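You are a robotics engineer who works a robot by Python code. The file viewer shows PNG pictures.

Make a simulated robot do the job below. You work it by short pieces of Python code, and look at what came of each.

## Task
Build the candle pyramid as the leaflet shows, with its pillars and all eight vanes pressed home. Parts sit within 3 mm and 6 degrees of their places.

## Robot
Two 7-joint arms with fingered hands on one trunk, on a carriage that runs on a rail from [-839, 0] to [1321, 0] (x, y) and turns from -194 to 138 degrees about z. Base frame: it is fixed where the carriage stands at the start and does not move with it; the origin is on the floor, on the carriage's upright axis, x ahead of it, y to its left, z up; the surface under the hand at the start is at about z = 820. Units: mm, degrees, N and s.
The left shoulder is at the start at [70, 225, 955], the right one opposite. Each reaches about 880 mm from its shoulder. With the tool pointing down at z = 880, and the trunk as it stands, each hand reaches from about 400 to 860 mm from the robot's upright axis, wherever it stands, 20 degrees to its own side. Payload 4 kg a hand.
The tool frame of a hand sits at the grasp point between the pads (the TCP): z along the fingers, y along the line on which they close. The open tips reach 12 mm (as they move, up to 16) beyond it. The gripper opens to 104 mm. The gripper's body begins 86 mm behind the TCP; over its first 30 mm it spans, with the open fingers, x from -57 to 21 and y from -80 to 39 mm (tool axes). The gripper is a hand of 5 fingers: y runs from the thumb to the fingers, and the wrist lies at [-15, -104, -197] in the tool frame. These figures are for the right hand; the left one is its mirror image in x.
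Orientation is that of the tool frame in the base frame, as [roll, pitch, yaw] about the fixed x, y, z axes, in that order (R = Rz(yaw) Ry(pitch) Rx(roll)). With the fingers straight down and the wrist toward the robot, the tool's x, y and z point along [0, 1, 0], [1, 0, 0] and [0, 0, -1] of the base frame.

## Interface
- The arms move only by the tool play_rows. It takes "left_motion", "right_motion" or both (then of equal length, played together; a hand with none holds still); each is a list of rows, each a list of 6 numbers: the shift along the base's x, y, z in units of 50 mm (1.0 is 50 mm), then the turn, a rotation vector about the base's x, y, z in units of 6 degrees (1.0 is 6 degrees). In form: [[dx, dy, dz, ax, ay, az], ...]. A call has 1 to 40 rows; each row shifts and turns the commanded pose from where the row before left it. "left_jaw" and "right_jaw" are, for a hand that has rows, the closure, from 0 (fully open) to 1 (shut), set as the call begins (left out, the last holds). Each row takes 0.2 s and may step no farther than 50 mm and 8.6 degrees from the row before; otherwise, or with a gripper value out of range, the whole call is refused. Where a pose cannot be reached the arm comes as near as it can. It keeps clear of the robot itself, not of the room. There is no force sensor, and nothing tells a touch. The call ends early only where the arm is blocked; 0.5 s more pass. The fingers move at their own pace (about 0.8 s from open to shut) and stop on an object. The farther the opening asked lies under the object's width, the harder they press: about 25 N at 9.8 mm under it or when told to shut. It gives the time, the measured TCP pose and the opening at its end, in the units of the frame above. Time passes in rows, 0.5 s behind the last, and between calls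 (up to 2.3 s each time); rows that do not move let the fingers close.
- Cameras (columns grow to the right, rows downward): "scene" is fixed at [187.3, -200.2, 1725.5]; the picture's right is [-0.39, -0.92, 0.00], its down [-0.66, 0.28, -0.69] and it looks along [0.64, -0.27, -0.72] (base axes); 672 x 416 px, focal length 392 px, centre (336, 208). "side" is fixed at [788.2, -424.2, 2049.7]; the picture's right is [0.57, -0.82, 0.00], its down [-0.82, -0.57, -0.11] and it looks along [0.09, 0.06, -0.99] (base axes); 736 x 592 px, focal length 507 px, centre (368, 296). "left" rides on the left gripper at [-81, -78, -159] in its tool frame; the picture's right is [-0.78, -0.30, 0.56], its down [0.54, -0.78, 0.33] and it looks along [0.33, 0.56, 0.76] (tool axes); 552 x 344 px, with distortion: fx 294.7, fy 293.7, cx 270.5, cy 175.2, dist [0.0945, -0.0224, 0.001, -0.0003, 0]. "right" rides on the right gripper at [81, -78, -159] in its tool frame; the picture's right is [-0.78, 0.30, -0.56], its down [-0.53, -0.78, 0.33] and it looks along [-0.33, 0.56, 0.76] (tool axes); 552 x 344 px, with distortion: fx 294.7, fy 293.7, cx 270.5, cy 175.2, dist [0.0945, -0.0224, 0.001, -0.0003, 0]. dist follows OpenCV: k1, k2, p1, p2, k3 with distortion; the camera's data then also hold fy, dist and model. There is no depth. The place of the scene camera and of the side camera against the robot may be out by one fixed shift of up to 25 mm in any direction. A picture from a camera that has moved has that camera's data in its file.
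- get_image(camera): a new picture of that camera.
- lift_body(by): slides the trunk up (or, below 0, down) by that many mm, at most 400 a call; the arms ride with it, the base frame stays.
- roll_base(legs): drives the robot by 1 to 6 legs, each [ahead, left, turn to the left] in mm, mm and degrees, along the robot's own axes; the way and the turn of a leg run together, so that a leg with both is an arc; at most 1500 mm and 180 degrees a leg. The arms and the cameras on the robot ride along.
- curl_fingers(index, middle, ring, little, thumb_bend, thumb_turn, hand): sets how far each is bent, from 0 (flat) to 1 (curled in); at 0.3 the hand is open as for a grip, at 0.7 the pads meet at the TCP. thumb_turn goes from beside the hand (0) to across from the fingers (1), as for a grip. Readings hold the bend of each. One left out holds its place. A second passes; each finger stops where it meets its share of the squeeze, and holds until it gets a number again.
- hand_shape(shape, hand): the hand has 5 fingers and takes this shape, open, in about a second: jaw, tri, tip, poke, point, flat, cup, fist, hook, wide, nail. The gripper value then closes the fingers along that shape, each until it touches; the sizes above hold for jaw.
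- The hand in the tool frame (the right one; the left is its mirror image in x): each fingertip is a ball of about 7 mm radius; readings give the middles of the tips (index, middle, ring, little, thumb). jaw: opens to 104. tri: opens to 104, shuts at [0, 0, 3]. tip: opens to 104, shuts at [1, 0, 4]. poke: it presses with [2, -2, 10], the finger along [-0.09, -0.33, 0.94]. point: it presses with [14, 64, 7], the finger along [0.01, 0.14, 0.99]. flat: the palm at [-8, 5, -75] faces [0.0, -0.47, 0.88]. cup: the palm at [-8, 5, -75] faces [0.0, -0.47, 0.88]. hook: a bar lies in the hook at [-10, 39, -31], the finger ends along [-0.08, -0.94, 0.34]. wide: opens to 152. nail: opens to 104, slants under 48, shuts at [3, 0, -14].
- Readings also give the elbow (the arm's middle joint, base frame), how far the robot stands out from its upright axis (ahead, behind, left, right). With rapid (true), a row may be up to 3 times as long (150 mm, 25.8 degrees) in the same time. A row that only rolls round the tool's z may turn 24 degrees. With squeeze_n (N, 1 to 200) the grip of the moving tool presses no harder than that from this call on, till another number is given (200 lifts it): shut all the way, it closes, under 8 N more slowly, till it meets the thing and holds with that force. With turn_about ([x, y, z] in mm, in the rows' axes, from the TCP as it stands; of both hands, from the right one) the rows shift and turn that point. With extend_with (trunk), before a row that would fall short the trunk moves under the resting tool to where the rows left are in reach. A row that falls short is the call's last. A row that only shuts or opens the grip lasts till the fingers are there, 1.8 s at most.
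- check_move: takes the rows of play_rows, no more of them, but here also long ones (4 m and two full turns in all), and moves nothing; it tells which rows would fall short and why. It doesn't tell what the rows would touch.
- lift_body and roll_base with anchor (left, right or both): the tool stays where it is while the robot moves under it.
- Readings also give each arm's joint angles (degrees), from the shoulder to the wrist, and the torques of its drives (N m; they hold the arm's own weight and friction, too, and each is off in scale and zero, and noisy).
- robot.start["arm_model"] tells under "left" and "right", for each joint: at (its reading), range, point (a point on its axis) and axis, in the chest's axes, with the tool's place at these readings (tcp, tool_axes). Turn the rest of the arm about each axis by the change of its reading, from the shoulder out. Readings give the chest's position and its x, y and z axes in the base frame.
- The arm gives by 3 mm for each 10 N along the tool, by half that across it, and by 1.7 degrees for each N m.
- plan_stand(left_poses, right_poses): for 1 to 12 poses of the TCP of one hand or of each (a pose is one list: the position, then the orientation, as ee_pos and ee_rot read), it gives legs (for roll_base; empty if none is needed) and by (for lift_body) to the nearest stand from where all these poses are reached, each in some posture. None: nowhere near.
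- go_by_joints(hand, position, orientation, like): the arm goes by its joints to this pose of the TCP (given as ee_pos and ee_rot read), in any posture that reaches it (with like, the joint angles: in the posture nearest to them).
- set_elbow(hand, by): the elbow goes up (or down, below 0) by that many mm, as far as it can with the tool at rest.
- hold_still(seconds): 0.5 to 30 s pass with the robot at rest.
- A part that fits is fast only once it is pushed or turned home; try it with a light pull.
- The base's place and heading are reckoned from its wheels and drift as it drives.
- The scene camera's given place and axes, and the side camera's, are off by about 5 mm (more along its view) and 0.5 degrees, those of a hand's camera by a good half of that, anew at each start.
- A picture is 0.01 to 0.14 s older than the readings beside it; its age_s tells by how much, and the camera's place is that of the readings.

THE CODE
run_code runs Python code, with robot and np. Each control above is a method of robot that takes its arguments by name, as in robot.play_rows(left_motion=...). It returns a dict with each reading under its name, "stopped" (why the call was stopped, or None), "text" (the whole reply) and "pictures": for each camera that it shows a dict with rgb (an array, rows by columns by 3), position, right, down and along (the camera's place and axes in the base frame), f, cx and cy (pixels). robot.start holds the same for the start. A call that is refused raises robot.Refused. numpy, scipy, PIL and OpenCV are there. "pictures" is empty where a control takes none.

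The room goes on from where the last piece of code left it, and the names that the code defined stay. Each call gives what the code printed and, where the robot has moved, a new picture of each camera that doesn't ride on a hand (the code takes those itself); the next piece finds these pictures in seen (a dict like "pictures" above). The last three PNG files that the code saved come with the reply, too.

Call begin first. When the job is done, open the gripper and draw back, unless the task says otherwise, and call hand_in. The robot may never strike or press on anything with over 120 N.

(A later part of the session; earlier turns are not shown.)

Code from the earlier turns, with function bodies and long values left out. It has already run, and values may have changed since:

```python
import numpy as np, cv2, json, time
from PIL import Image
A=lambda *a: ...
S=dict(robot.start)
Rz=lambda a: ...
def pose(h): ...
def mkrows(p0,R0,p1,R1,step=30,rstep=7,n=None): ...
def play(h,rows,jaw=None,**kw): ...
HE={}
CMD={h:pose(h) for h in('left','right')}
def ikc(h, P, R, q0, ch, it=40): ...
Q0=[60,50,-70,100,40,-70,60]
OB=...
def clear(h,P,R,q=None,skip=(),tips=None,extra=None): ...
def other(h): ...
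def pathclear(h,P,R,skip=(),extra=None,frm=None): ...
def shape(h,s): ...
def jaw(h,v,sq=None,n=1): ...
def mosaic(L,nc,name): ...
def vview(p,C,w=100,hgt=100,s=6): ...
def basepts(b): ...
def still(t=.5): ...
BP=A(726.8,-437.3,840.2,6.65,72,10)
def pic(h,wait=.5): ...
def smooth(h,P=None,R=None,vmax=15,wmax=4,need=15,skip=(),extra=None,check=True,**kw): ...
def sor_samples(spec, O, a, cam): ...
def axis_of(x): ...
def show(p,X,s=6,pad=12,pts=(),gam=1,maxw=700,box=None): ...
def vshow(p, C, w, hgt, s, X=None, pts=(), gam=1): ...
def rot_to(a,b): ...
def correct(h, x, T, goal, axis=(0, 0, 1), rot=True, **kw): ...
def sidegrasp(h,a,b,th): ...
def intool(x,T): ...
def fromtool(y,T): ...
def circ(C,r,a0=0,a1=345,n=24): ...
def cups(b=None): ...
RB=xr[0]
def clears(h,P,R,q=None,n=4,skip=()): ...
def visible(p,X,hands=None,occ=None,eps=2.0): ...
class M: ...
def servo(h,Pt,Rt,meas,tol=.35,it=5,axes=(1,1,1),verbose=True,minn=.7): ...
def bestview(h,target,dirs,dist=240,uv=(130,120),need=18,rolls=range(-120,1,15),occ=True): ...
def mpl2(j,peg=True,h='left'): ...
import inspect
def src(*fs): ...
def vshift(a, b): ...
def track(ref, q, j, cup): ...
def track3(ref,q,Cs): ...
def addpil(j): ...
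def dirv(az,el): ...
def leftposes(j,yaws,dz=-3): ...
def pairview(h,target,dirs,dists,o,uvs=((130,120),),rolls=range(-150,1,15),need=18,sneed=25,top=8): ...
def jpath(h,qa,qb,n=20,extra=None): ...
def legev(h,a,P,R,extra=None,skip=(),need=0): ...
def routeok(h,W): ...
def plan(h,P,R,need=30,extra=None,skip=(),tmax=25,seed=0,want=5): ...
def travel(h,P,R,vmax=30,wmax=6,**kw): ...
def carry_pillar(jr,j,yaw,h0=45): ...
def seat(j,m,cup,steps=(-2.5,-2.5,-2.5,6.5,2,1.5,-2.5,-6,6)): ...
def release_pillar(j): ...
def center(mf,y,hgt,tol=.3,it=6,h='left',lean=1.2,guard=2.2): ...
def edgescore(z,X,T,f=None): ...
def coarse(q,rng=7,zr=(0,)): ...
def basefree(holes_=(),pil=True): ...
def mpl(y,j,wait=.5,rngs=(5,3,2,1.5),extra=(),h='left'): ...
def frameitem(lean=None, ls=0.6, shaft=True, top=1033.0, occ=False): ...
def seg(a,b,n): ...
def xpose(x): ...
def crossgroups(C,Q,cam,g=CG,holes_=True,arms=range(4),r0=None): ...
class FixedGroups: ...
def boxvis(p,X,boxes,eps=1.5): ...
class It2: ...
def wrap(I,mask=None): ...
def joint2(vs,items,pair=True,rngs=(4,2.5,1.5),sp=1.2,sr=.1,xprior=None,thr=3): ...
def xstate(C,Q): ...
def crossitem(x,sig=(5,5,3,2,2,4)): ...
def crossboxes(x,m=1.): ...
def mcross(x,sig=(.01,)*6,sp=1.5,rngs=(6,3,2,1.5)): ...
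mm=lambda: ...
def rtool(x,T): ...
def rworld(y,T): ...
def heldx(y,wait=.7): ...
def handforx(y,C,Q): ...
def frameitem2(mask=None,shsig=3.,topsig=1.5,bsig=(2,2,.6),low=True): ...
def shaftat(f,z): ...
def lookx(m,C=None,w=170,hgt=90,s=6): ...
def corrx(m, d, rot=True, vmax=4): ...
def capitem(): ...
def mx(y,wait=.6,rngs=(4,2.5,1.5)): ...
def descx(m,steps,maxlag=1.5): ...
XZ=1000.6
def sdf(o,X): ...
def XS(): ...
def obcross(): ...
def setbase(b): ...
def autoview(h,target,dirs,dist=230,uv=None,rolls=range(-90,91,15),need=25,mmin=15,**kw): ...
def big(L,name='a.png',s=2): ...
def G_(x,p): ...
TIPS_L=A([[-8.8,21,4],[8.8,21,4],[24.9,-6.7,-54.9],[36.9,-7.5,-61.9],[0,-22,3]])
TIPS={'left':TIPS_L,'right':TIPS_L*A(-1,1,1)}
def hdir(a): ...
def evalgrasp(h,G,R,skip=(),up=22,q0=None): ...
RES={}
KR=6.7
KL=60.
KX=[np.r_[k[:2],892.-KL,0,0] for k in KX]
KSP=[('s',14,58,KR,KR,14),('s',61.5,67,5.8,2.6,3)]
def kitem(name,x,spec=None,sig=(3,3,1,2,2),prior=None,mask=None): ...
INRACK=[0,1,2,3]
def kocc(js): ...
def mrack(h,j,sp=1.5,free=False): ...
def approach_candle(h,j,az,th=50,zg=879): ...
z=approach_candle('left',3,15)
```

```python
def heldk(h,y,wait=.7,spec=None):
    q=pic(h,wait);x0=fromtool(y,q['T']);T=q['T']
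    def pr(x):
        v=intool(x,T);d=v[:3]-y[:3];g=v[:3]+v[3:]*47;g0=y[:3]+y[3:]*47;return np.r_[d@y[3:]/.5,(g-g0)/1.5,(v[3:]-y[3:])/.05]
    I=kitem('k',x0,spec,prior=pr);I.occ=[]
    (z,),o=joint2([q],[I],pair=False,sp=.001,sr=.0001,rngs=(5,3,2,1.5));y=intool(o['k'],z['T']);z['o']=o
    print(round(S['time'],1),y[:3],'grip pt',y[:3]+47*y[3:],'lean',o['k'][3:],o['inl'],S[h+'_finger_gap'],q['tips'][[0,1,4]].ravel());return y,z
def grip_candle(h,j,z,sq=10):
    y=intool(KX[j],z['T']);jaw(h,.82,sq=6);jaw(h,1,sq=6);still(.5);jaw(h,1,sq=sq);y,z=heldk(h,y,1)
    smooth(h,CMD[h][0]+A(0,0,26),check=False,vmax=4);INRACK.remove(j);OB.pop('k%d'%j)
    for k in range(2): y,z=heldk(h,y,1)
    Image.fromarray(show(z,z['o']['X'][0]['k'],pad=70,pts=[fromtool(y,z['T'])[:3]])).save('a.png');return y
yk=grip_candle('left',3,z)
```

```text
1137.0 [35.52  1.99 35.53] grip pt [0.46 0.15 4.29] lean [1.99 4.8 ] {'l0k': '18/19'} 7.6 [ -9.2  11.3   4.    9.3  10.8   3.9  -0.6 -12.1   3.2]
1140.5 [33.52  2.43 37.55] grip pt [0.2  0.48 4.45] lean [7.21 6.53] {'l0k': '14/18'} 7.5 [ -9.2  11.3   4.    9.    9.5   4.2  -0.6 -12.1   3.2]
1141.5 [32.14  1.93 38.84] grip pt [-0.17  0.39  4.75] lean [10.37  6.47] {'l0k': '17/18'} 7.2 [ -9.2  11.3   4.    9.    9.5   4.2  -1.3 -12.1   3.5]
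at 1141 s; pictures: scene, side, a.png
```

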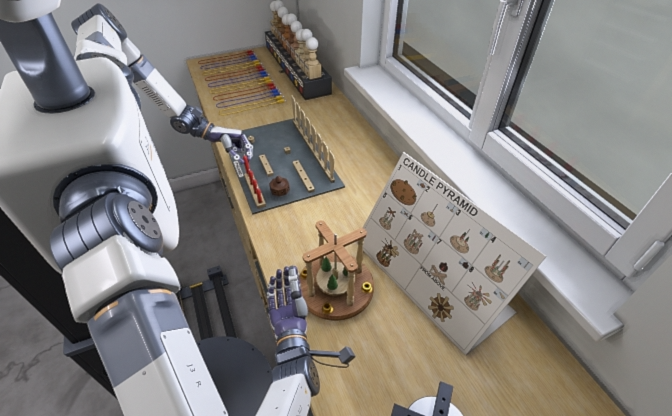

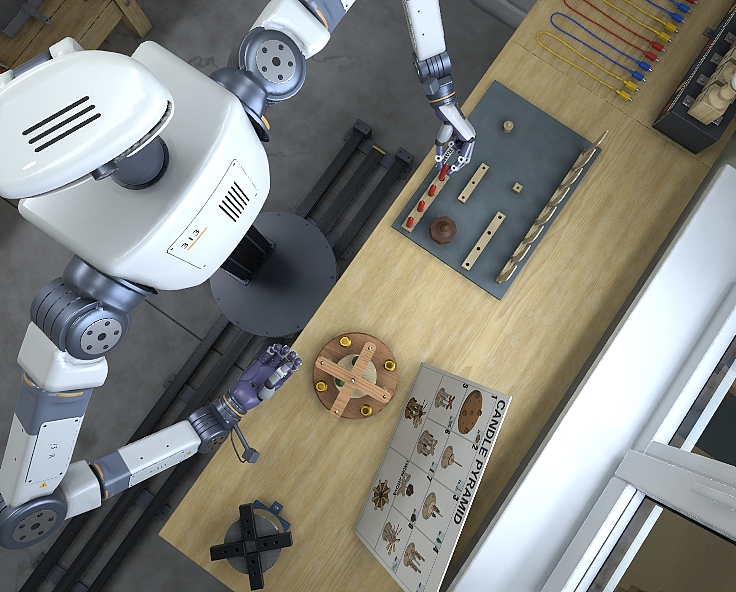

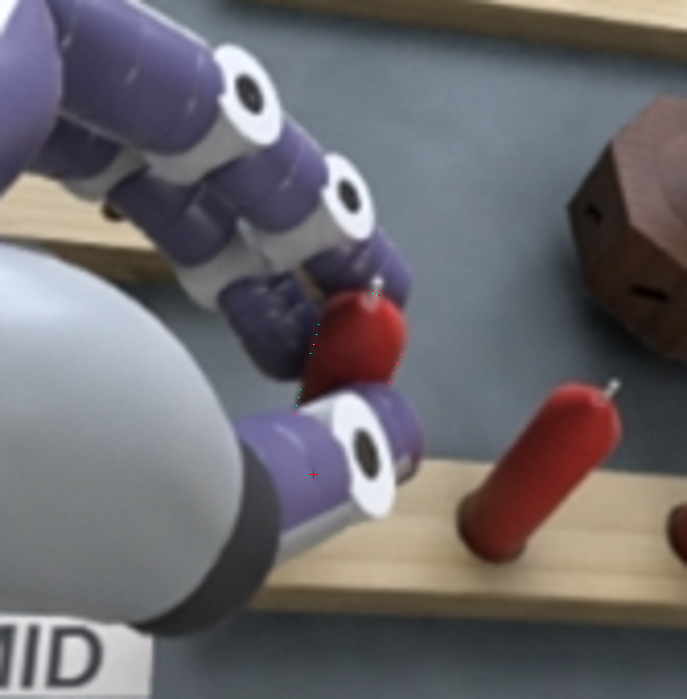

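```python
def theta(h,y): return np.degrees(np.arctan2(y[3]*(-1 if h=='left' else 1),-y[5]))
for k in range(6):
    yk,z=heldk('left',yk,1.5);print('   theta %.1f'%theta('left',yk))
Image.fromarray(show(z,z['o']['X'][0]['k'],pad=70,pts=[fromtool(yk,z['T'])[:3]])).save('b.png')
```

```text
1143.0 [32.22  1.3  38.8 ] grip pt [ 0.33 -0.53  4.32] lean [11.43  7.42] {'l0k': '11/18'} 7.2 [ -9.2  11.3   4.    9.    9.5   4.2  -1.3 -12.1   3.5]
   theta 42.8
1144.5 [31.8   0.87 39.21] grip pt [ 0.66 -1.04  4.05] lean [13.48  8.17] {'l0k': '11/19'} 7.5 [ -9.2  11.3   4.    9.    9.5   4.2  -1.3 -12.1   3.5]
   theta 41.5
1146.0 [31.72  0.62 39.29] grip pt [ 0.78 -1.27  3.97] lean [14.03  8.27] {'l0k': '16/18'} 7.5 [ -9.2  11.3   4.    9.    9.5   4.2  -1.3 -12.1   3.5]
   theta 41.2
1147.5 [30.46 -1.72 40.51] grip pt [ 1.2  -2.46  3.74] lean [19.4   7.13] {'l0k': '12/16'} 7.5 [ -9.2  11.3   4.    9.    9.5   4.2  -1.3 -12.1   3.5]
   theta 38.5
1149.0 [30.69 -2.76 40.35] grip pt [ 1.43 -3.18  3.57] lean [19.57  6.48] {'l0k': '12/15'} 7.5 [ -9.2  11.3   4.    9.    9.5   4.2  -1.3 -12.1   3.5]
   theta 38.5
1150.5 [31.17 -3.34 39.97] grip pt [ 1.58 -3.45  3.45] lean [18.85  5.59] {'l0k': '12/15'} 7.5 [ -9.2  11.3   4.    9.    9.5   4.2  -1.3 -12.1   3.5]
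   theta 39.0
at 1150 s; pictures: scene, side, b.png
```

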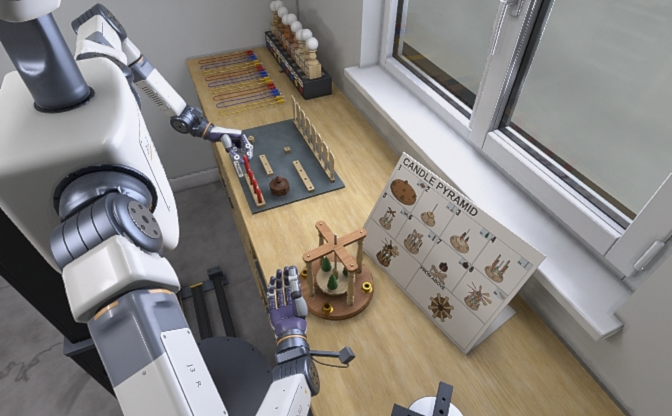

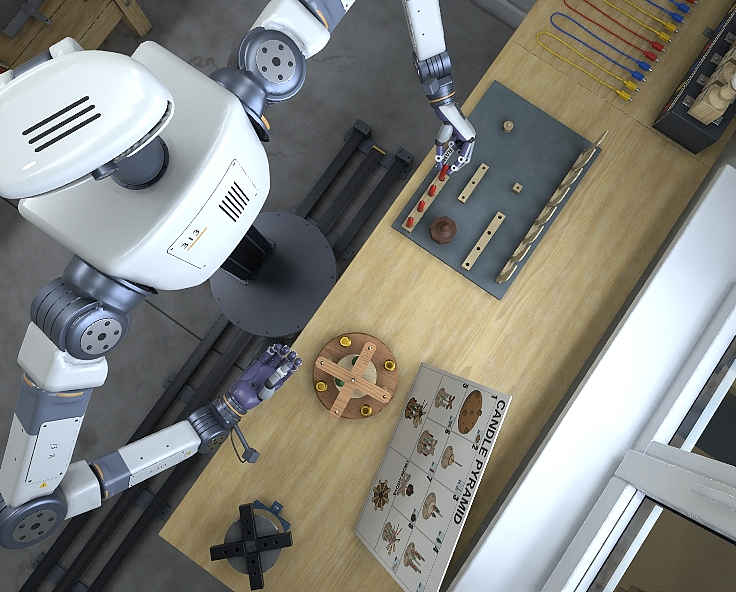

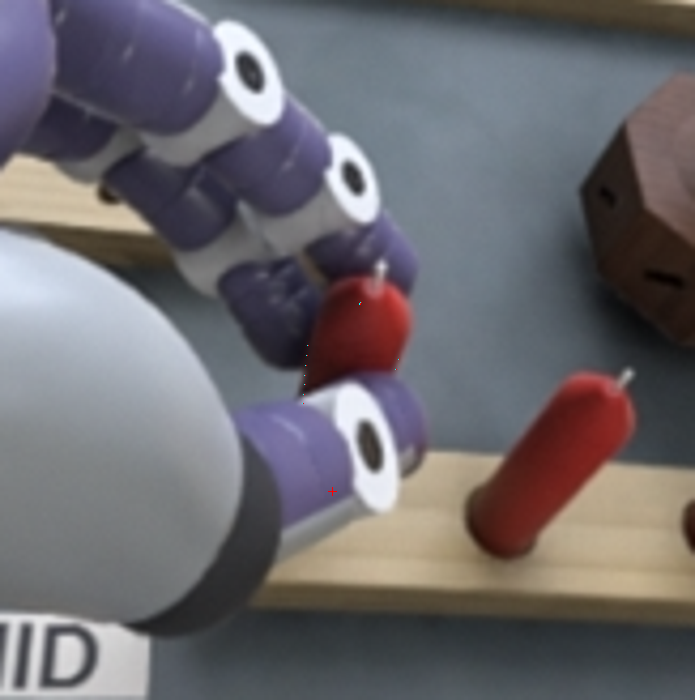

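```python
Rk=sidegrasp('left',(0,0,1),hdir(15),50);a=Rk.T@A(.095,.06,1);a/=np.linalg.norm(a);yk=np.r_[A(0,.4,4.5)-47*a,a];print(yk,theta('left',yk))
def handfork(h,y,bot,az):
    R0=sidegrasp(h,(0,0,1),hdir(az),theta(h,y));R=rot_to(R0@y[3:],(0,0,1))@R0;return A(bot)-R@y[:3],R
def kex(y): return np.array([np.r_[y[:3]+y[3:]*s,8] for s in(5,20,35,50,66)])
P,R=handfork('left',yk,cups()[3]+A(0,0,-12),328);qL,mg=ikc('left',P,R,Q0,None);print(P,qL.round(),mg,clears('left',P,R,qL,4))
L=pairview('right',cups()[3]+A(0,0,15),[(a,e) for a in(90,96) for e in(22,32)],(250,290),(P,R,qL),rolls=range(-180,10,15),top=10)
```

```text
[32.56  1.96 38.36 -0.69 -0.03 -0.72] 43.87604284438396
[ 793.13 -493.8   894.46] [ 43.  30. -72.  83.  89. -33.  11.] 52.69611348254749 [(20.7, 'cup3'), (22.9, 'leaf'), (23.9, 'trees'), (29.2, 'P3')]
88 (96, 22, 250, (130, 120)) m24 roll-165 [ 877. -420.  940.] [ -15.    1.  -49.  107.  -52.  -45. -112.] (np.float64(57.9), 'table') 52
89 (96, 22, 250, (130, 120)) m24 roll-180 [ 883. -410.  916.] [ -15.    1.  -50.  104.  -55.  -46. -122.] (np.float64(33.2), 'table') 67
102 (90, 22, 250, (130, 120)) m25 roll-180 [ 892. -420.  916.] [  -6.    2.  -59.   99.  -57.  -59. -110.] (np.float64(33.2), 'table') 64
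101 (90, 22, 250, (130, 120)) m25 roll-165 [ 884. -430.  940.] [ -5.   2. -58. 103. -56. -58. -99.] (np.float64(57.9), 'table') 49
106 (96, 32, 250, (130, 120)) m26 roll-180 [ 884. -418.  927.] [  -7.    3.  -55.  109.  -38.  -63. -130.] (np.float64(54.4), 'table') 60
87 (96, 22, 250, (130, 120)) m23 roll-150 [ 865. -430.  961.] [ -15.    0.  -47.  111.  -50.  -44. -102.] (np.float64(38.6), 'xa') 40
113 (90, 32, 250, (130, 120)) m25 roll-180 [ 892. -428.  927.] [  -1.    2.  -60.  105.  -40.  -70. -120.] (np.float64(54.4), 'table') 52
107 (96, 32, 250, (130, 120)) m26 roll-165 [ 879. -432.  948.] [  -4.    3.  -54.  112.  -35.  -64. -117.] (np.float64(54.9), 'xa') 44
100 (90, 22, 250, (130, 120)) m25 roll-150 [ 871. -438.  961.] [ -5.   2. -57. 107. -55. -57. -87.] (np.float64(45.6), 'xa') 31
114 (90, 32, 250, (130, 120)) m25 roll-165 [ 885. -442.  948.] [   2.    2.  -59.  107.  -38.  -71. -107.] (np.float64(61.7), 'xa') 34
at 1150 s; pictures: none, as the robot has not moved
```

```python
Lv=[l for l in L if l[1][:3]==(96,32,250) and l[3]==-180][0]
def carryk(h,y,j,az,hgt=25):
    p=CMD[h][0];smooth(h,A(p[0],p[1],max(p[2],965)),vmax=12,check=False)
    P,R=handfork(h,y,cups()[j]+A(0,0,hgt),az);out=hdir(BP[3]+45+90*j)
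    travel(h,P+out*35+A(0,0,15),R,vmax=20,wmax=3.5,need=14,extra=kex(y))
    smooth(h,P,R,vmax=8,need=8,extra=kex(y))
carryk('left',yk,3,328)
travel('right',Lv[4],Lv[5],need=28)
vs=[pic('right'),pic('left',0)];big(vs)
```

```text
plan 24 clear 20 [[1111.0, -360.0, 1022.0], [821.0, -515.0, 946.0]] [  76.   33. -113.   87.  -39.   16.  168.]
left pos [ 821.2 -516.6  947. ] rot [-177.4   44.   -30.3] gap 5.6 q [  80.   32. -119.   87.  -23.   14.  154.] (np.float64(30.9), 'leaf')
plan 33 clear 34 [[766.0, -251.0, 942.0], [884.0, -418.0, 927.0]] [ -29.  -20.  -33.  109.  -39.  -41. -163.]
right pos [ 883.6 -418.   926.6] rot [ -91.7    5.  -168.9] gap 9.4 q [ -11.    0.  -51.  109.  -39.  -60. -134.] (np.float64(54.4), 'table')
at 1169 s; pictures: scene, side, a.png
```

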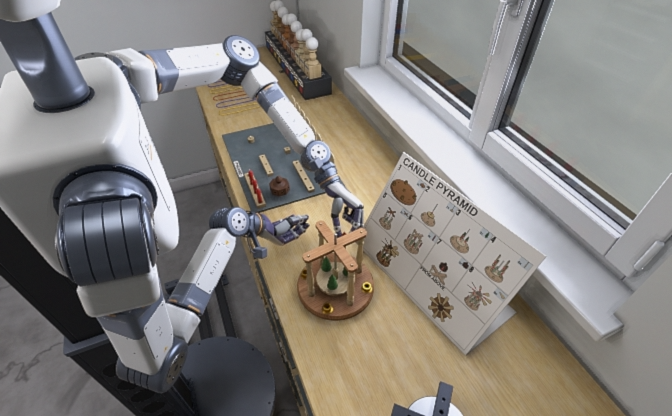

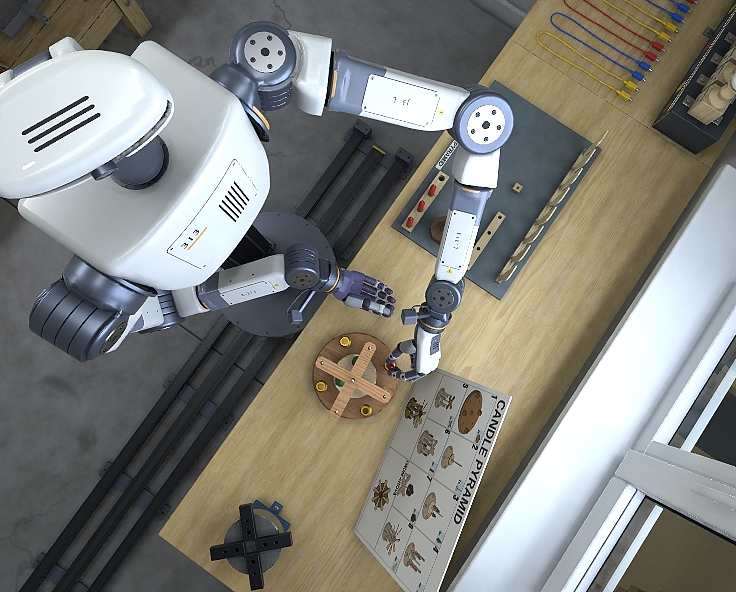

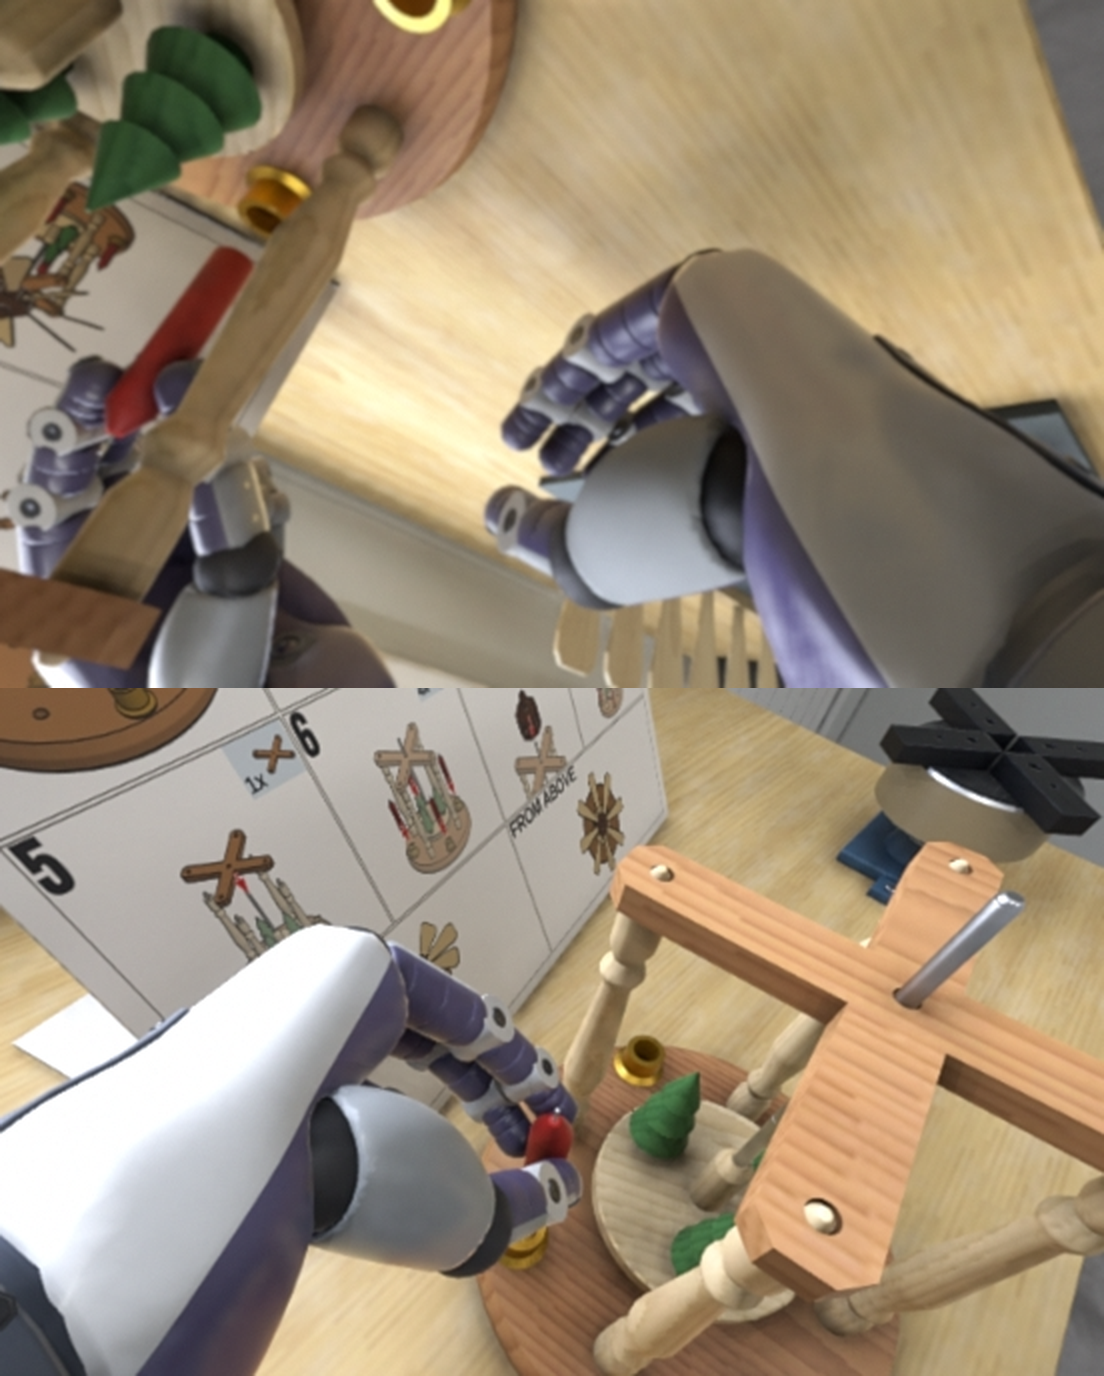

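```python
oL=(*CMD['left'],A(S['left_joint angles']))
L=pairview('right',cups()[3]+A(0,0,15),[(a,e) for a in(55,66) for e in(15,25)],(240,280,320),oL,rolls=range(-180,180,15),top=10)
L2=pairview('right',cups()[3]+A(0,0,15),[(101,28)],(250,),oL,rolls=range(-180,-120,15),top=4)
```

```text
51 (66, 25, 240, (130, 120)) m14 roll-180 [ 908. -478.  915.] [ 22.  -9. -76.  76. -39. -92. -83.] (np.float64(36.3), 'table') 54
68 (66, 15, 240, (130, 120)) m13 roll-165 [ 901. -475.  930.] [ 20. -10. -77.  72. -54. -89. -66.] (np.float64(39.4), 'table') 45
61 (66, 25, 240, (130, 120)) m15 roll-165 [ 897. -485.  938.] [ 21.  -8. -73.  80. -43. -90. -73.] (np.float64(60.4), 'table') 32
62 (55, 25, 240, (130, 120)) m7 roll-180 [ 908. -500.  915.] [ 31. -16. -80.  61. -29. -98. -72.] (np.float64(36.3), 'table') 41
35 (66, 25, 280, (130, 120)) m11 roll165 [ 927. -434.  908.] [ 14. -12. -75.  76. -46. -93. -99.] (np.float64(30.2), 'table') 86
47 (66, 25, 280, (130, 120)) m11 roll-180 [ 922. -445.  932.] [ 16. -12. -74.  79. -46. -93. -88.] (np.float64(53.2), 'table') 60
66 (66, 15, 280, (130, 120)) m11 roll-165 [ 916. -440.  940.] [ 15. -12. -76.  74. -59. -91. -69.] (np.float64(49.8), 'table') 60
55 (66, 15, 280, (130, 120)) m10 roll-180 [ 926. -437.  915.] [ 14. -13. -77.  69. -58. -91. -79.] (np.float64(24.0), 'table') 80
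58 (66, 25, 280, (130, 120)) m12 roll-165 [ 912. -452.  955.] [ 16. -11. -72.  83. -48. -93. -77.] (np.float64(77.3), 'table') 39
76 (66, 15, 280, (130, 120)) m13 roll-150 [ 901. -440.  962.] [ 13. -10. -73.  80. -64. -90. -59.] (np.float64(75.4), 'table') 40
27 (101, 28, 250, (130, 120)) m33 roll-180 [ 877. -407.  922.] [  12.   18.  -76.  111.  -34.  -69. -108.] (np.float64(47.9), 'table') 72
38 (101, 28, 250, (130, 120)) m31 roll-165 [ 872. -420.  945.] [ 12.  17. -73. 113. -33. -68. -97.] (np.float64(51.9), 'P0') 51
51 (101, 28, 250, (130, 120)) m28 roll-150 [ 861. -433.  966.] [ 13.  18. -72. 116. -31. -67. -84.] (np.float64(31.6), 'xa') 33
at 1169 s; pictures: none, as the robot has not moved
```

```python
vA,vB=L2[0],L[0]
travel('right',vA[4],vA[5],need=25);qa=pic('right');la=pic('left',0)
travel('right',vB[4],vB[5],need=25);qb=pic('right');lb=pic('left',0)
CUPR=9.5
mosaic([vshow(qa,cups()[3]+A(0,0,35),60,130,6,[cups()[3]]),vshow(qb,cups()[3]+A(0,0,35),60,130,6,[cups()[3]])],2,'a.png');big([qb],'b.png')
```

```text
right pos [ 876.6 -405.3  922.8] rot [ -87.7    5.  -163.7] gap 9.4 q [  -9.    8.  -54.  111.  -38.  -55. -130.] (np.float64(47.9), 'table')
right pos [ 908.  -477.8  914.4] rot [-84.5   4.8 161.4] gap 9.4 q [ 32.  -8. -88.  76. -26. -97. -75.] (np.float64(36.3), 'table')
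at 1175 s; pictures: scene, side, a.png, b.png
```

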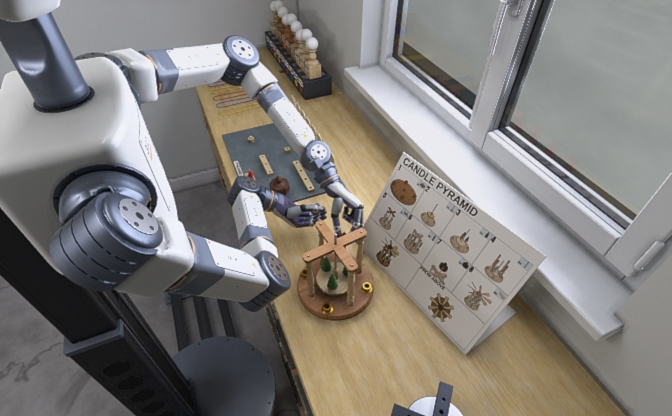

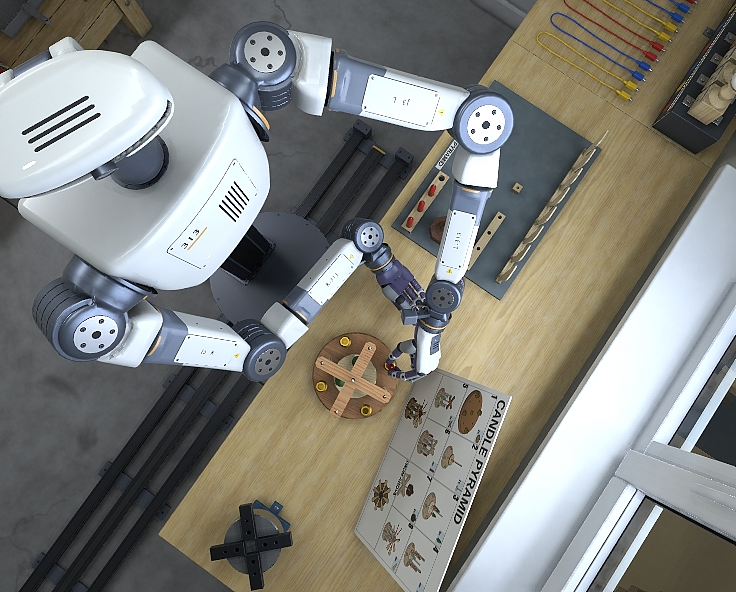

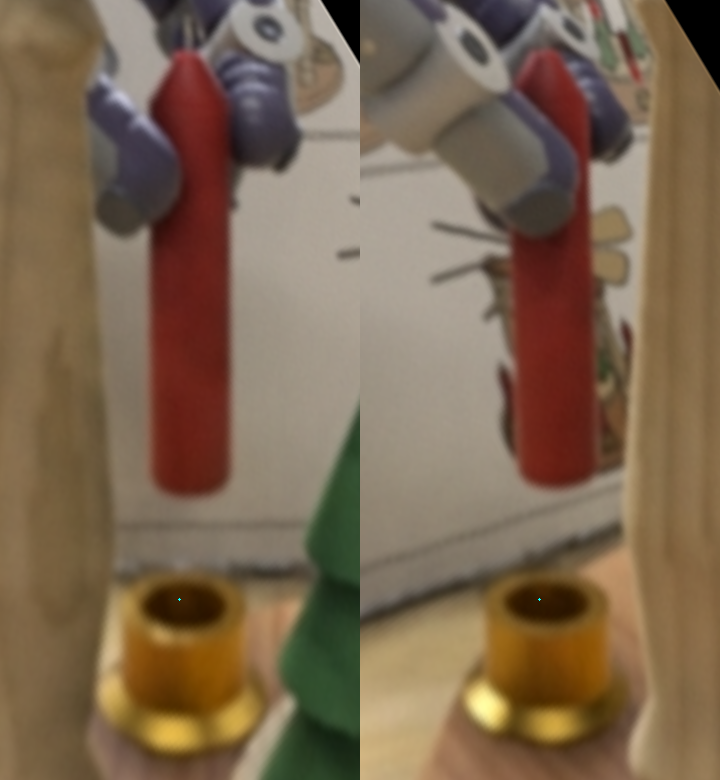

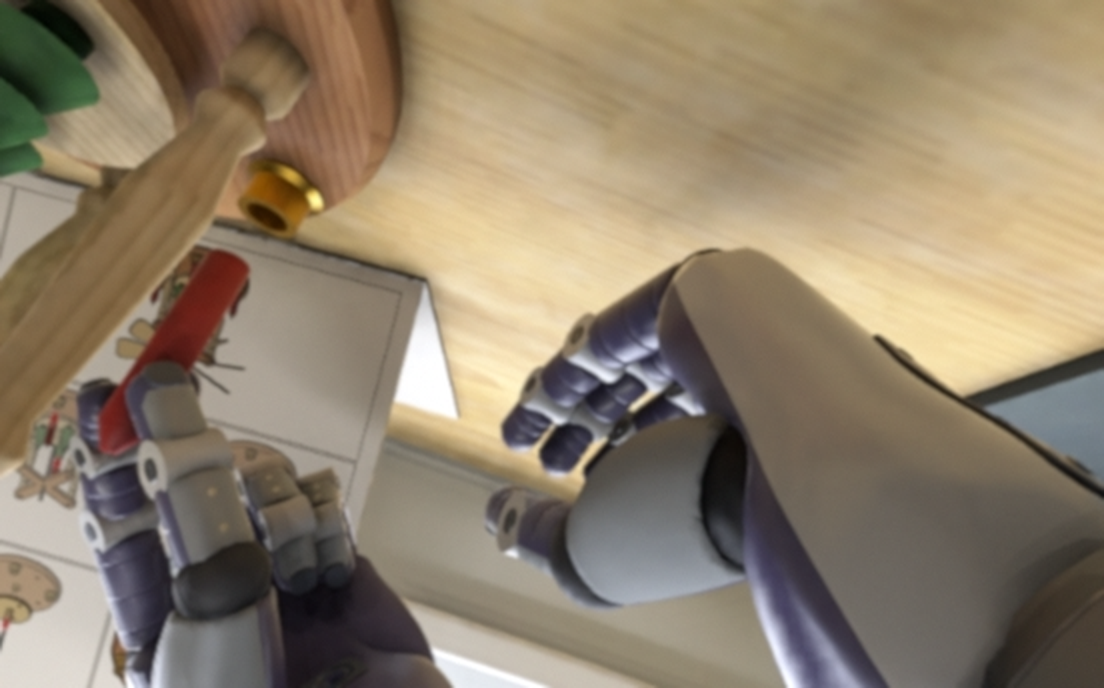

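```python
KL=62.;KR=6.55;CUPR=10.05
for k in KX: k[2]=892-KL
yk[:3]-=2*yk[3:]
KSP=[('s',16,60,6.7,6.7,14),('s',63.5,69,5.8,2.6,3)]
def khspec(s0=3):
    def f(p):
        L=[('s',s0,36,KR,KR,12),('s',38,60,KR,KR,8),('s',63.5,69,5.7,2.6,3)]
        if s0<=3: L.append(('c',0.3,KR-.5,-55,55,6))
        return L
    return f
CANDLES=[];PSP3=[('s',2,12,9,9,4),('s',36,54,6.6,8.7,5),('s',60,108,8.8,5.9,14),('s',135,148,8,8,6)]
def worlditem(mask=None,bsig=(.01,.01,.01),cross=True):
    x0=BP[[0,1,3]].copy()
    def loc(x,p):
        C,Q=A(x[0],x[1],0),Rz(x[2]);cam=Q.T@(p['position']-C);b=A(0,0,BP[2],0,72,10);a=A(0,0,1.);g=[]
        for j,c in enumerate(cups(b)):
            if j not in CANDLES: g.append(circ(c,6.96,0,340,18))
            else: g.append(sor_samples([('s',4,44,KR,KR,10)],c,a,cam))
            g.append(sor_samples([('s',-11,-1.5,CUPR,CUPR,4)],c,a,cam));g.append(sor_samples([('c',0,CUPR,110,250,7)],c,a,cam))
        az=np.degrees(np.arctan2(cam[1],cam[0]))+180;g.append(circ(b[:3],RB,az-100,az+100,40))
        for hp in basepts(b)[:4]: g+=[sor_samples([e],hp,a,cam) for e in PSP3]
        if cross: g+=crossgroups(A(0,0,XZ),np.eye(3),cam,holes_=False)
        return g
    def mk(z,X,s):
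        x=s['w'];v=boxvis(z,X,crossboxes(np.r_[x[0],x[1],XZ,0,0,x[2]],-.3),2.5)
        return v&mask(z,X,s) if mask else v
    return It2('w',x0,local=loc,pose=lambda x:(A(x[0],x[1],0),Rz(x[2])),prior=lambda x:(x-x0)/A(bsig),mask=mk,sig=.35,gate=.4)
def kmask(z,X,s): x=s['k'];c=x[:3]+axis_of(x)*25;return visible(z,X,None,occ=[('c',c[0],c[1],KR+1.2,x[2]-1,x[2]+68)],eps=-1)
def fitk(h,vs,y,j,own,rngs=(4,2.5,1.5),ysig=None,s0=3):
    x0=fromtool(y,vs[own]['T'])
    def xp(s,zs):
        v=intool(s['k'],zs[own]['T']);g=v[:3]+v[3:]*49;g0=y[:3]+y[3:]*49
        return np.r_[(g-g0)/1.,(v[:3]-y[:3])/(3. if ysig is None else ysig)]
    K=kitem('k',x0,khspec(s0),prior=lambda x:[],mask=lambda z,X,s:boxvis(z,X,crossboxes(XS(),1),.5))
    vs,o=joint2(vs,[worlditem(kmask),K],rngs=rngs,sp=1.5,sr=.15,xprior=xp)
    m=M();m.x=o['k'];m.goal=cups()[j];m.vs=vs;m.T=vs[own]['T'];m.y=intool(m.x,m.T);m.o=o;m.e=m.x[:3]-m.goal
    print('e',m.e,'sd',o['sd']['k'][:3],'lean',m.x[3:],list(o['inl'].values()),'y',m.y[:3],'th %.1f'%theta(h,m.y),'gap',S[h+'_finger_gap']);return m
def lookk(m,w=50,hgt=100,s=7,dz=30,name='a.png'):
    L=[]
    for v,X in zip(m.vs,m.o['X']):
        Xs=np.vstack(list(X.values()))
        L.append(vshow(v,m.goal+A(0,0,dz),w,hgt,s,Xs) if v['position'][2]<1050 else show(v,Xs,pad=5,maxw=700))
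    mosaic(L,len(L),name)
m=fitk('left',[qa,qb,lb],yk,3,2,rngs=(7,4,2.5,1.5));print(m.o['D']);lookk(m)
```

```text
e [-1.5   0.65 21.01] sd [0.08 0.26 0.11] lean [ 1.09 -2.69] ['107/146', '6/12', '215/307', '40/44', '12/20'] y [34.26  1.12 42.1 ] th 42.7 gap 5.6
[[ 0.7  -1.2   0.29  0.12  0.01  0.04]
 [ 0.77 -0.6   0.39 -0.01 -0.    0.01]
 [-0.14 -0.32 -0.    0.03  0.1  -0.  ]]
at 1175 s; pictures: none, as the robot has not moved
```

```python
print(m.o['inl'])
_mos=mosaic;NPIC=[0]
def mosaic(L,nc,name):
    NPIC[0]+=1;_mos(L,nc,'%s_%d.png'%(name[:-4],NPIC[0]))
lookk(m)
```

```text
{'r0w': '107/146', 'r1w': '6/12', 'l2w': '215/307', 'r0k': '40/44', 'l2k': '12/20'}
at 1175 s; pictures: none, as the robot has not moved
```

```python
def mosaic(L,nc,name):
    rows=[]
    for i in range(0,len(L),nc):
        R_=L[i:i+nc];h=max(x.shape[0] for x in R_);rows.append(np.hstack([np.pad(x,((0,h-x.shape[0]),(0,4),(0,0))) for x in R_]))
    w=max(r.shape[1] for r in rows);im=Image.fromarray(np.vstack([np.pad(r,((0,4),(0,w-r.shape[1]),(0,0))) for r in rows]).astype(np.uint8))
    if max(im.size)>1900: im=im.resize((im.size[0]*1900//max(im.size),im.size[1]*1900//max(im.size)),Image.LANCZOS)
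    im.save(name)
s_=inspect.getsource(joint2).replace("hs=np.vstack(HS) if pair else HS[k]","hs=np.vstack([HS[i] for i in range(nv) if i==k or vs[i]['cam']!=z['cam']]) if pair is True else (np.vstack([HS[i] for i in pair[k]]) if pair else HS[k])")
J2SRC=s_;exec(s_)
m=fitk('left',[qa,qb,lb],yk,3,2,rngs=(7,4,2.5,1.5));print(m.o['D']);lookk(m)
```

```text
e [-1.41  0.3  20.97] sd [0.06 0.14 0.08] lean [ 1.05 -2.2 ] ['107/146', '55/99', '211/307', '41/44', '30/45', '13/20'] y [34.45  1.4  42.06] th 42.9 gap 5.6
[[ 0.7  -1.16  0.29  0.09  0.01  0.06]
 [ 1.33 -0.33  0.27  0.09  0.13 -0.07]
 [-0.04 -0.35  0.07  0.04  0.1  -0.  ]]
at 1175 s; pictures: a.png
```

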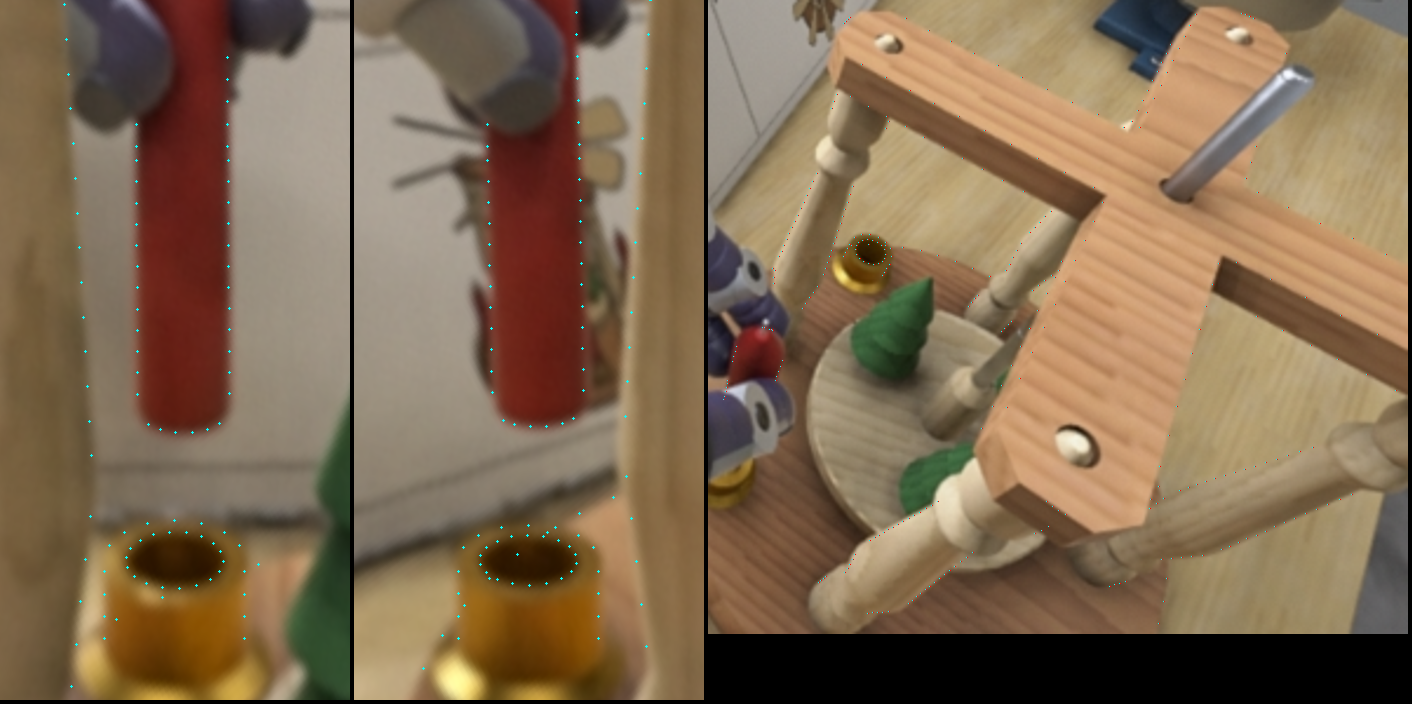

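```python
def mkf(h,j,s0=3,ysig=.5):
    def f(y):
        still(.5);vs=[pic(other(h),0),pic(h,0)];return fitk(h,vs,y,j,1,ysig=ysig,s0=s0)
    return f
correct('left',m.x,m.T,m.goal+A(0,0,6),vmax=4)
m=center(mkf('left',3),m.y,1.5,tol=.3,it=7,lean=1.5)
lookk(m,40,50,14,5)
```

```text
e [-0.37  1.08  5.57] sd [0.17 0.31 0.19] lean [-0.25 -1.25] ['38/87', '209/314', '27/45', '12/19'] y [34.34  0.9  42.63] th 42.5 gap 5.6
e [0.54 0.03 2.81] sd [0.16 0.3  0.18] lean [-0.33 -2.23] ['45/84', '210/311', '34/45', '13/20'] y [33.9   0.4  42.38] th 42.3 gap 5.6
e [-0.36  0.61  2.59] sd [0.3  0.31 0.2 ] lean [ 0.38 -0.13] ['32/83', '203/309', '10/45', '12/21'] y [33.52  0.27 41.6 ] th 42.4 gap 5.9
e [0.   0.72 2.86] sd [0.31 0.31 0.2 ] lean [-0.09 -0.33] ['31/82', '209/309', '11/45', '12/21'] y [33.53 -0.1  41.2 ] th 42.5 gap 5.9
e [-0.34 -0.34  0.67] sd [0.17 0.34 0.22] lean [ 2.66 -0.67] ['37/75', '192/300', '27/45', '12/21'] y [32.97  0.04 41.82] th 41.1 gap 5.4
e [0.46 0.24 1.28] sd [0.19 0.34 0.23] lean [-0.1   0.23] ['36/73', '201/303', '25/45', '12/21'] y [32.93 -0.14 41.76] th 41.1 gap 5.4
e [-0.05  0.06  3.01] sd [0.38 0.34 0.27] lean [-0.22  1.26] ['26/82', '208/305', '7/44', '15/22'] y [32.82 -0.   40.83] th 41.4 gap 5.4
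at 1184 s; pictures: scene, side, a.png
```

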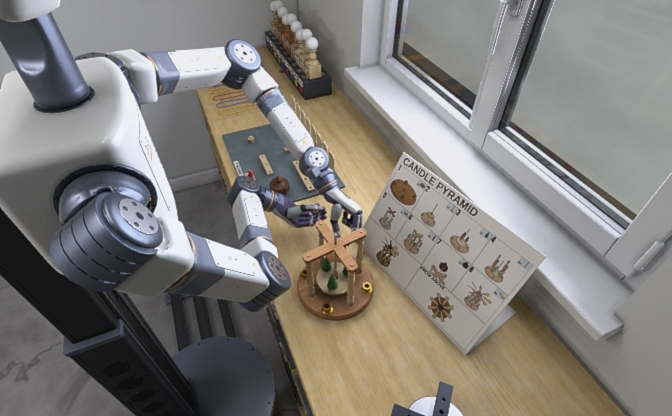

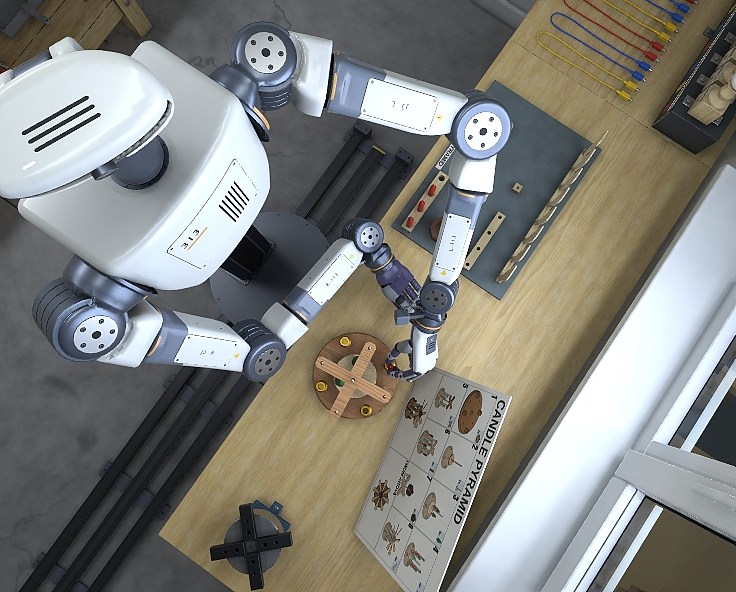

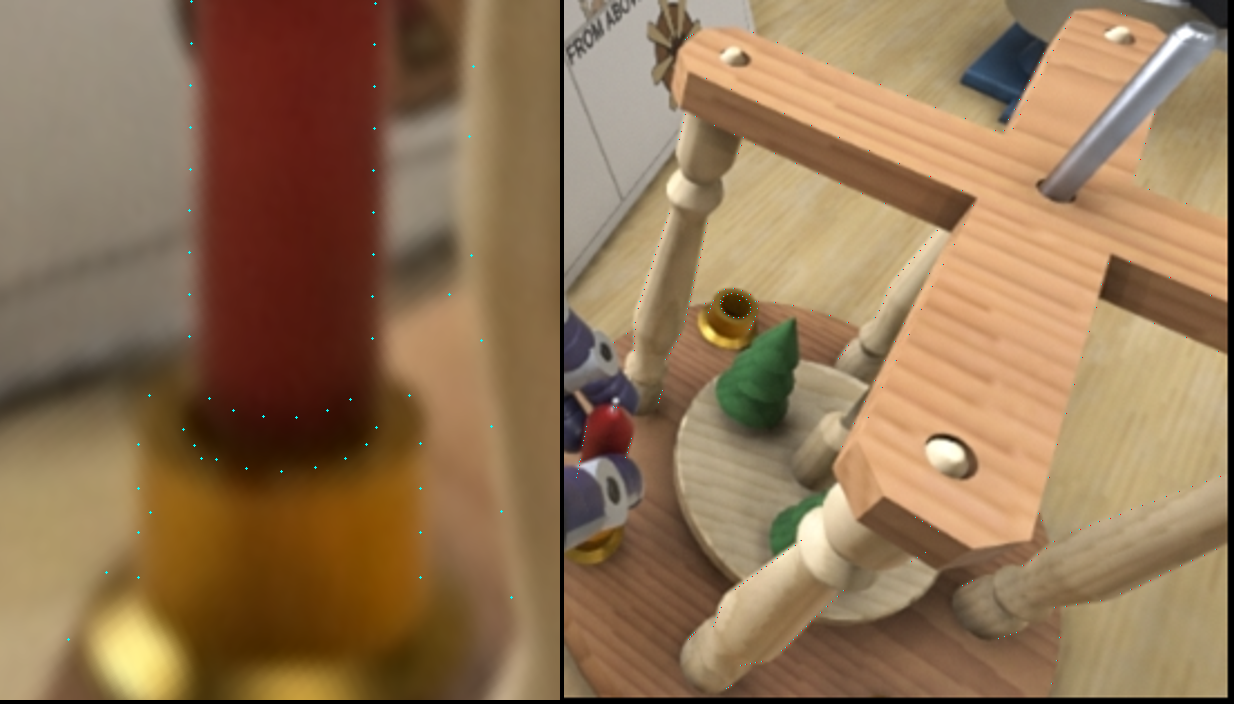

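```python
p0,R0=CMD['left'];play('left',mkrows(p0,R0,p0+A(.55,-.24,0),R0,n=2))
def twoview(h,y,j,vother,s0=3):
    g=other(h);qa=pic(g);travel(g,vother[4],vother[5],need=25);qb=pic(g);l=pic(h,0)
    return fitk(h,[qa,qb,l],y,j,2,rngs=(5,3,2,1.5),s0=s0)
y=m.y.copy();y[:3]+=-y[3:]*1.2
m=twoview('left',y,3,vA);print(m.o['D']);lookk(m,40,50,14,5)
```

```text
right pos [ 875.6 -405.6  922.6] rot [ -87.6    5.  -163.7] gap 9.4 q [  35.   18. -100.  111.  -24.  -81.  -87.] (np.float64(47.9), 'table')
e [ 0.46 -0.05  1.32] sd [0.07 0.19 0.14] lean [-1.55 -1.45] ['36/73', '81/122', '198/305', '24/45', '31/43', '11/19'] y [33.47  0.06 42.5 ] th 41.3 gap 6.3
[[ 1.17 -0.51  0.03  0.13  0.17 -0.07]
 [ 1.18 -0.98  1.03  0.06 -0.07 -0.09]
 [-0.34 -1.05 -0.43  0.11  0.02  0.06]]
at 1188 s; pictures: scene, side, a.png
```

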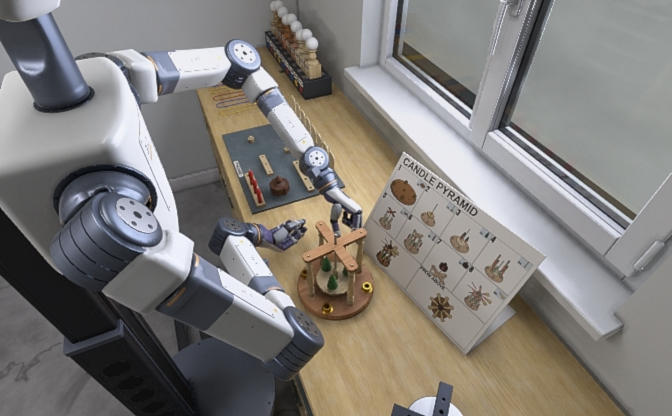

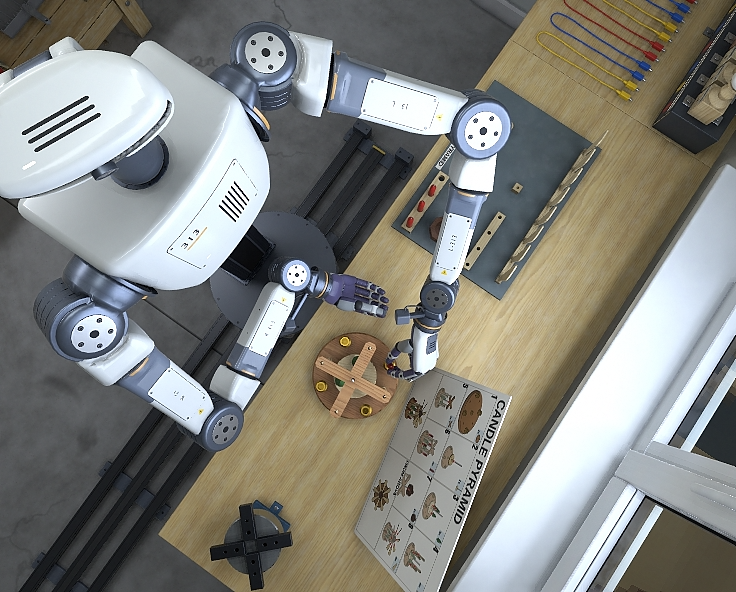

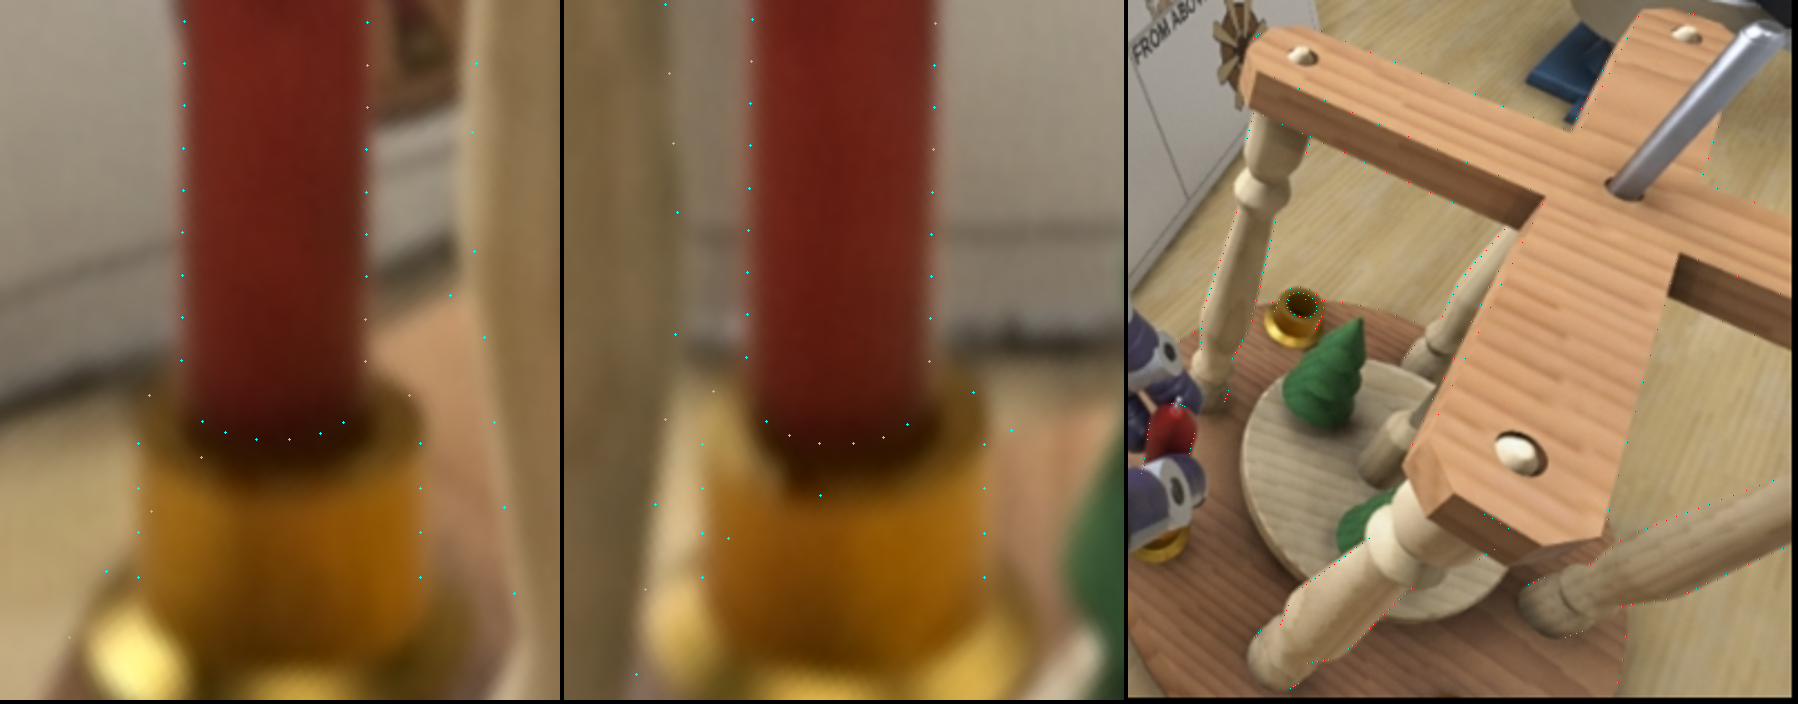

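```python
def lowerk(h,m,steps,dxy=(0,0),maxlag=1.8):
    g=other(h);ref=m.vs[-2];top=m.x[:3]+axis_of(m.x)*62;dz=0;s=8;z0=pose(h)[0][2]
    a=vview(ref,top,16,22,s);ac=vview(ref,m.goal-A(0,0,9),26,14,s);ims=[]
    for i,d in enumerate(steps):
        p0,R0=CMD[h];play(h,mkrows(p0,R0,p0+np.r_[dxy if i==0 else(0,0),-d],R0,n=max(2,int(d))));dz+=d
        q=pic(g);q2=dict(ref);q2['rgb']=q['rgb'];q2.pop('f32',None)
        best=max((vshift(a,vview(q2,top-A(0,0,dz-l),16,22,s))/A(s,-s,1)+A(0,l,0) for l in(0,2,4)),key=lambda r:r[2]);rc=vshift(ac,vview(q2,m.goal-A(0,0,9),26,14,s))/A(s,-s,1)
        lag=best[1]-rc[1];print('down %.1f lag %.2f side %.2f cc %.2f'%(dz,lag,best[0]-rc[0],best[2]),'cup',rc.round(2),'hand',round(pose(h)[0][2]-z0,1),'gap',S[h+'_finger_gap'])
        ims.append(vview(q2,m.goal+A(0,0,25),36,100,7))
        if lag>maxlag: break
    mosaic(ims,len(ims),'a.png');return dz,lag
dz,lag=lowerk('left',m,[3,3,3,3,2,2,2],(-.4,0))
```

```text
down 3.0 lag -0.21 side 0.26 cc 0.99 cup [ 0.08 -0.13  1.  ] hand -5.1 gap 6.3
down 6.0 lag -0.52 side 0.53 cc 0.99 cup [-0.01 -0.11  0.99] hand -8.7 gap 6.3
down 9.0 lag -0.03 side 0.37 cc 0.99 cup [ 0.03 -0.11  0.99] hand -10.0 gap 6.3
down 12.0 lag -0.49 side 0.30 cc 0.99 cup [ 0.02 -0.09  0.99] hand -13.7 gap 6.3
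down 14.0 lag -0.53 side 0.52 cc 0.99 cup [-0.07 -0.11  1.  ] hand -15.7 gap 6.3
down 16.0 lag 0.83 side 0.41 cc 0.99 cup [ 0.04 -0.09  0.99] hand -17.2 gap 6.5
down 18.0 lag 2.51 side 1.25 cc 0.99 cup [ 0.24 -0.14  0.99] hand -18.6 gap 7.0
at 1196 s; pictures: scene, side, a.png
```

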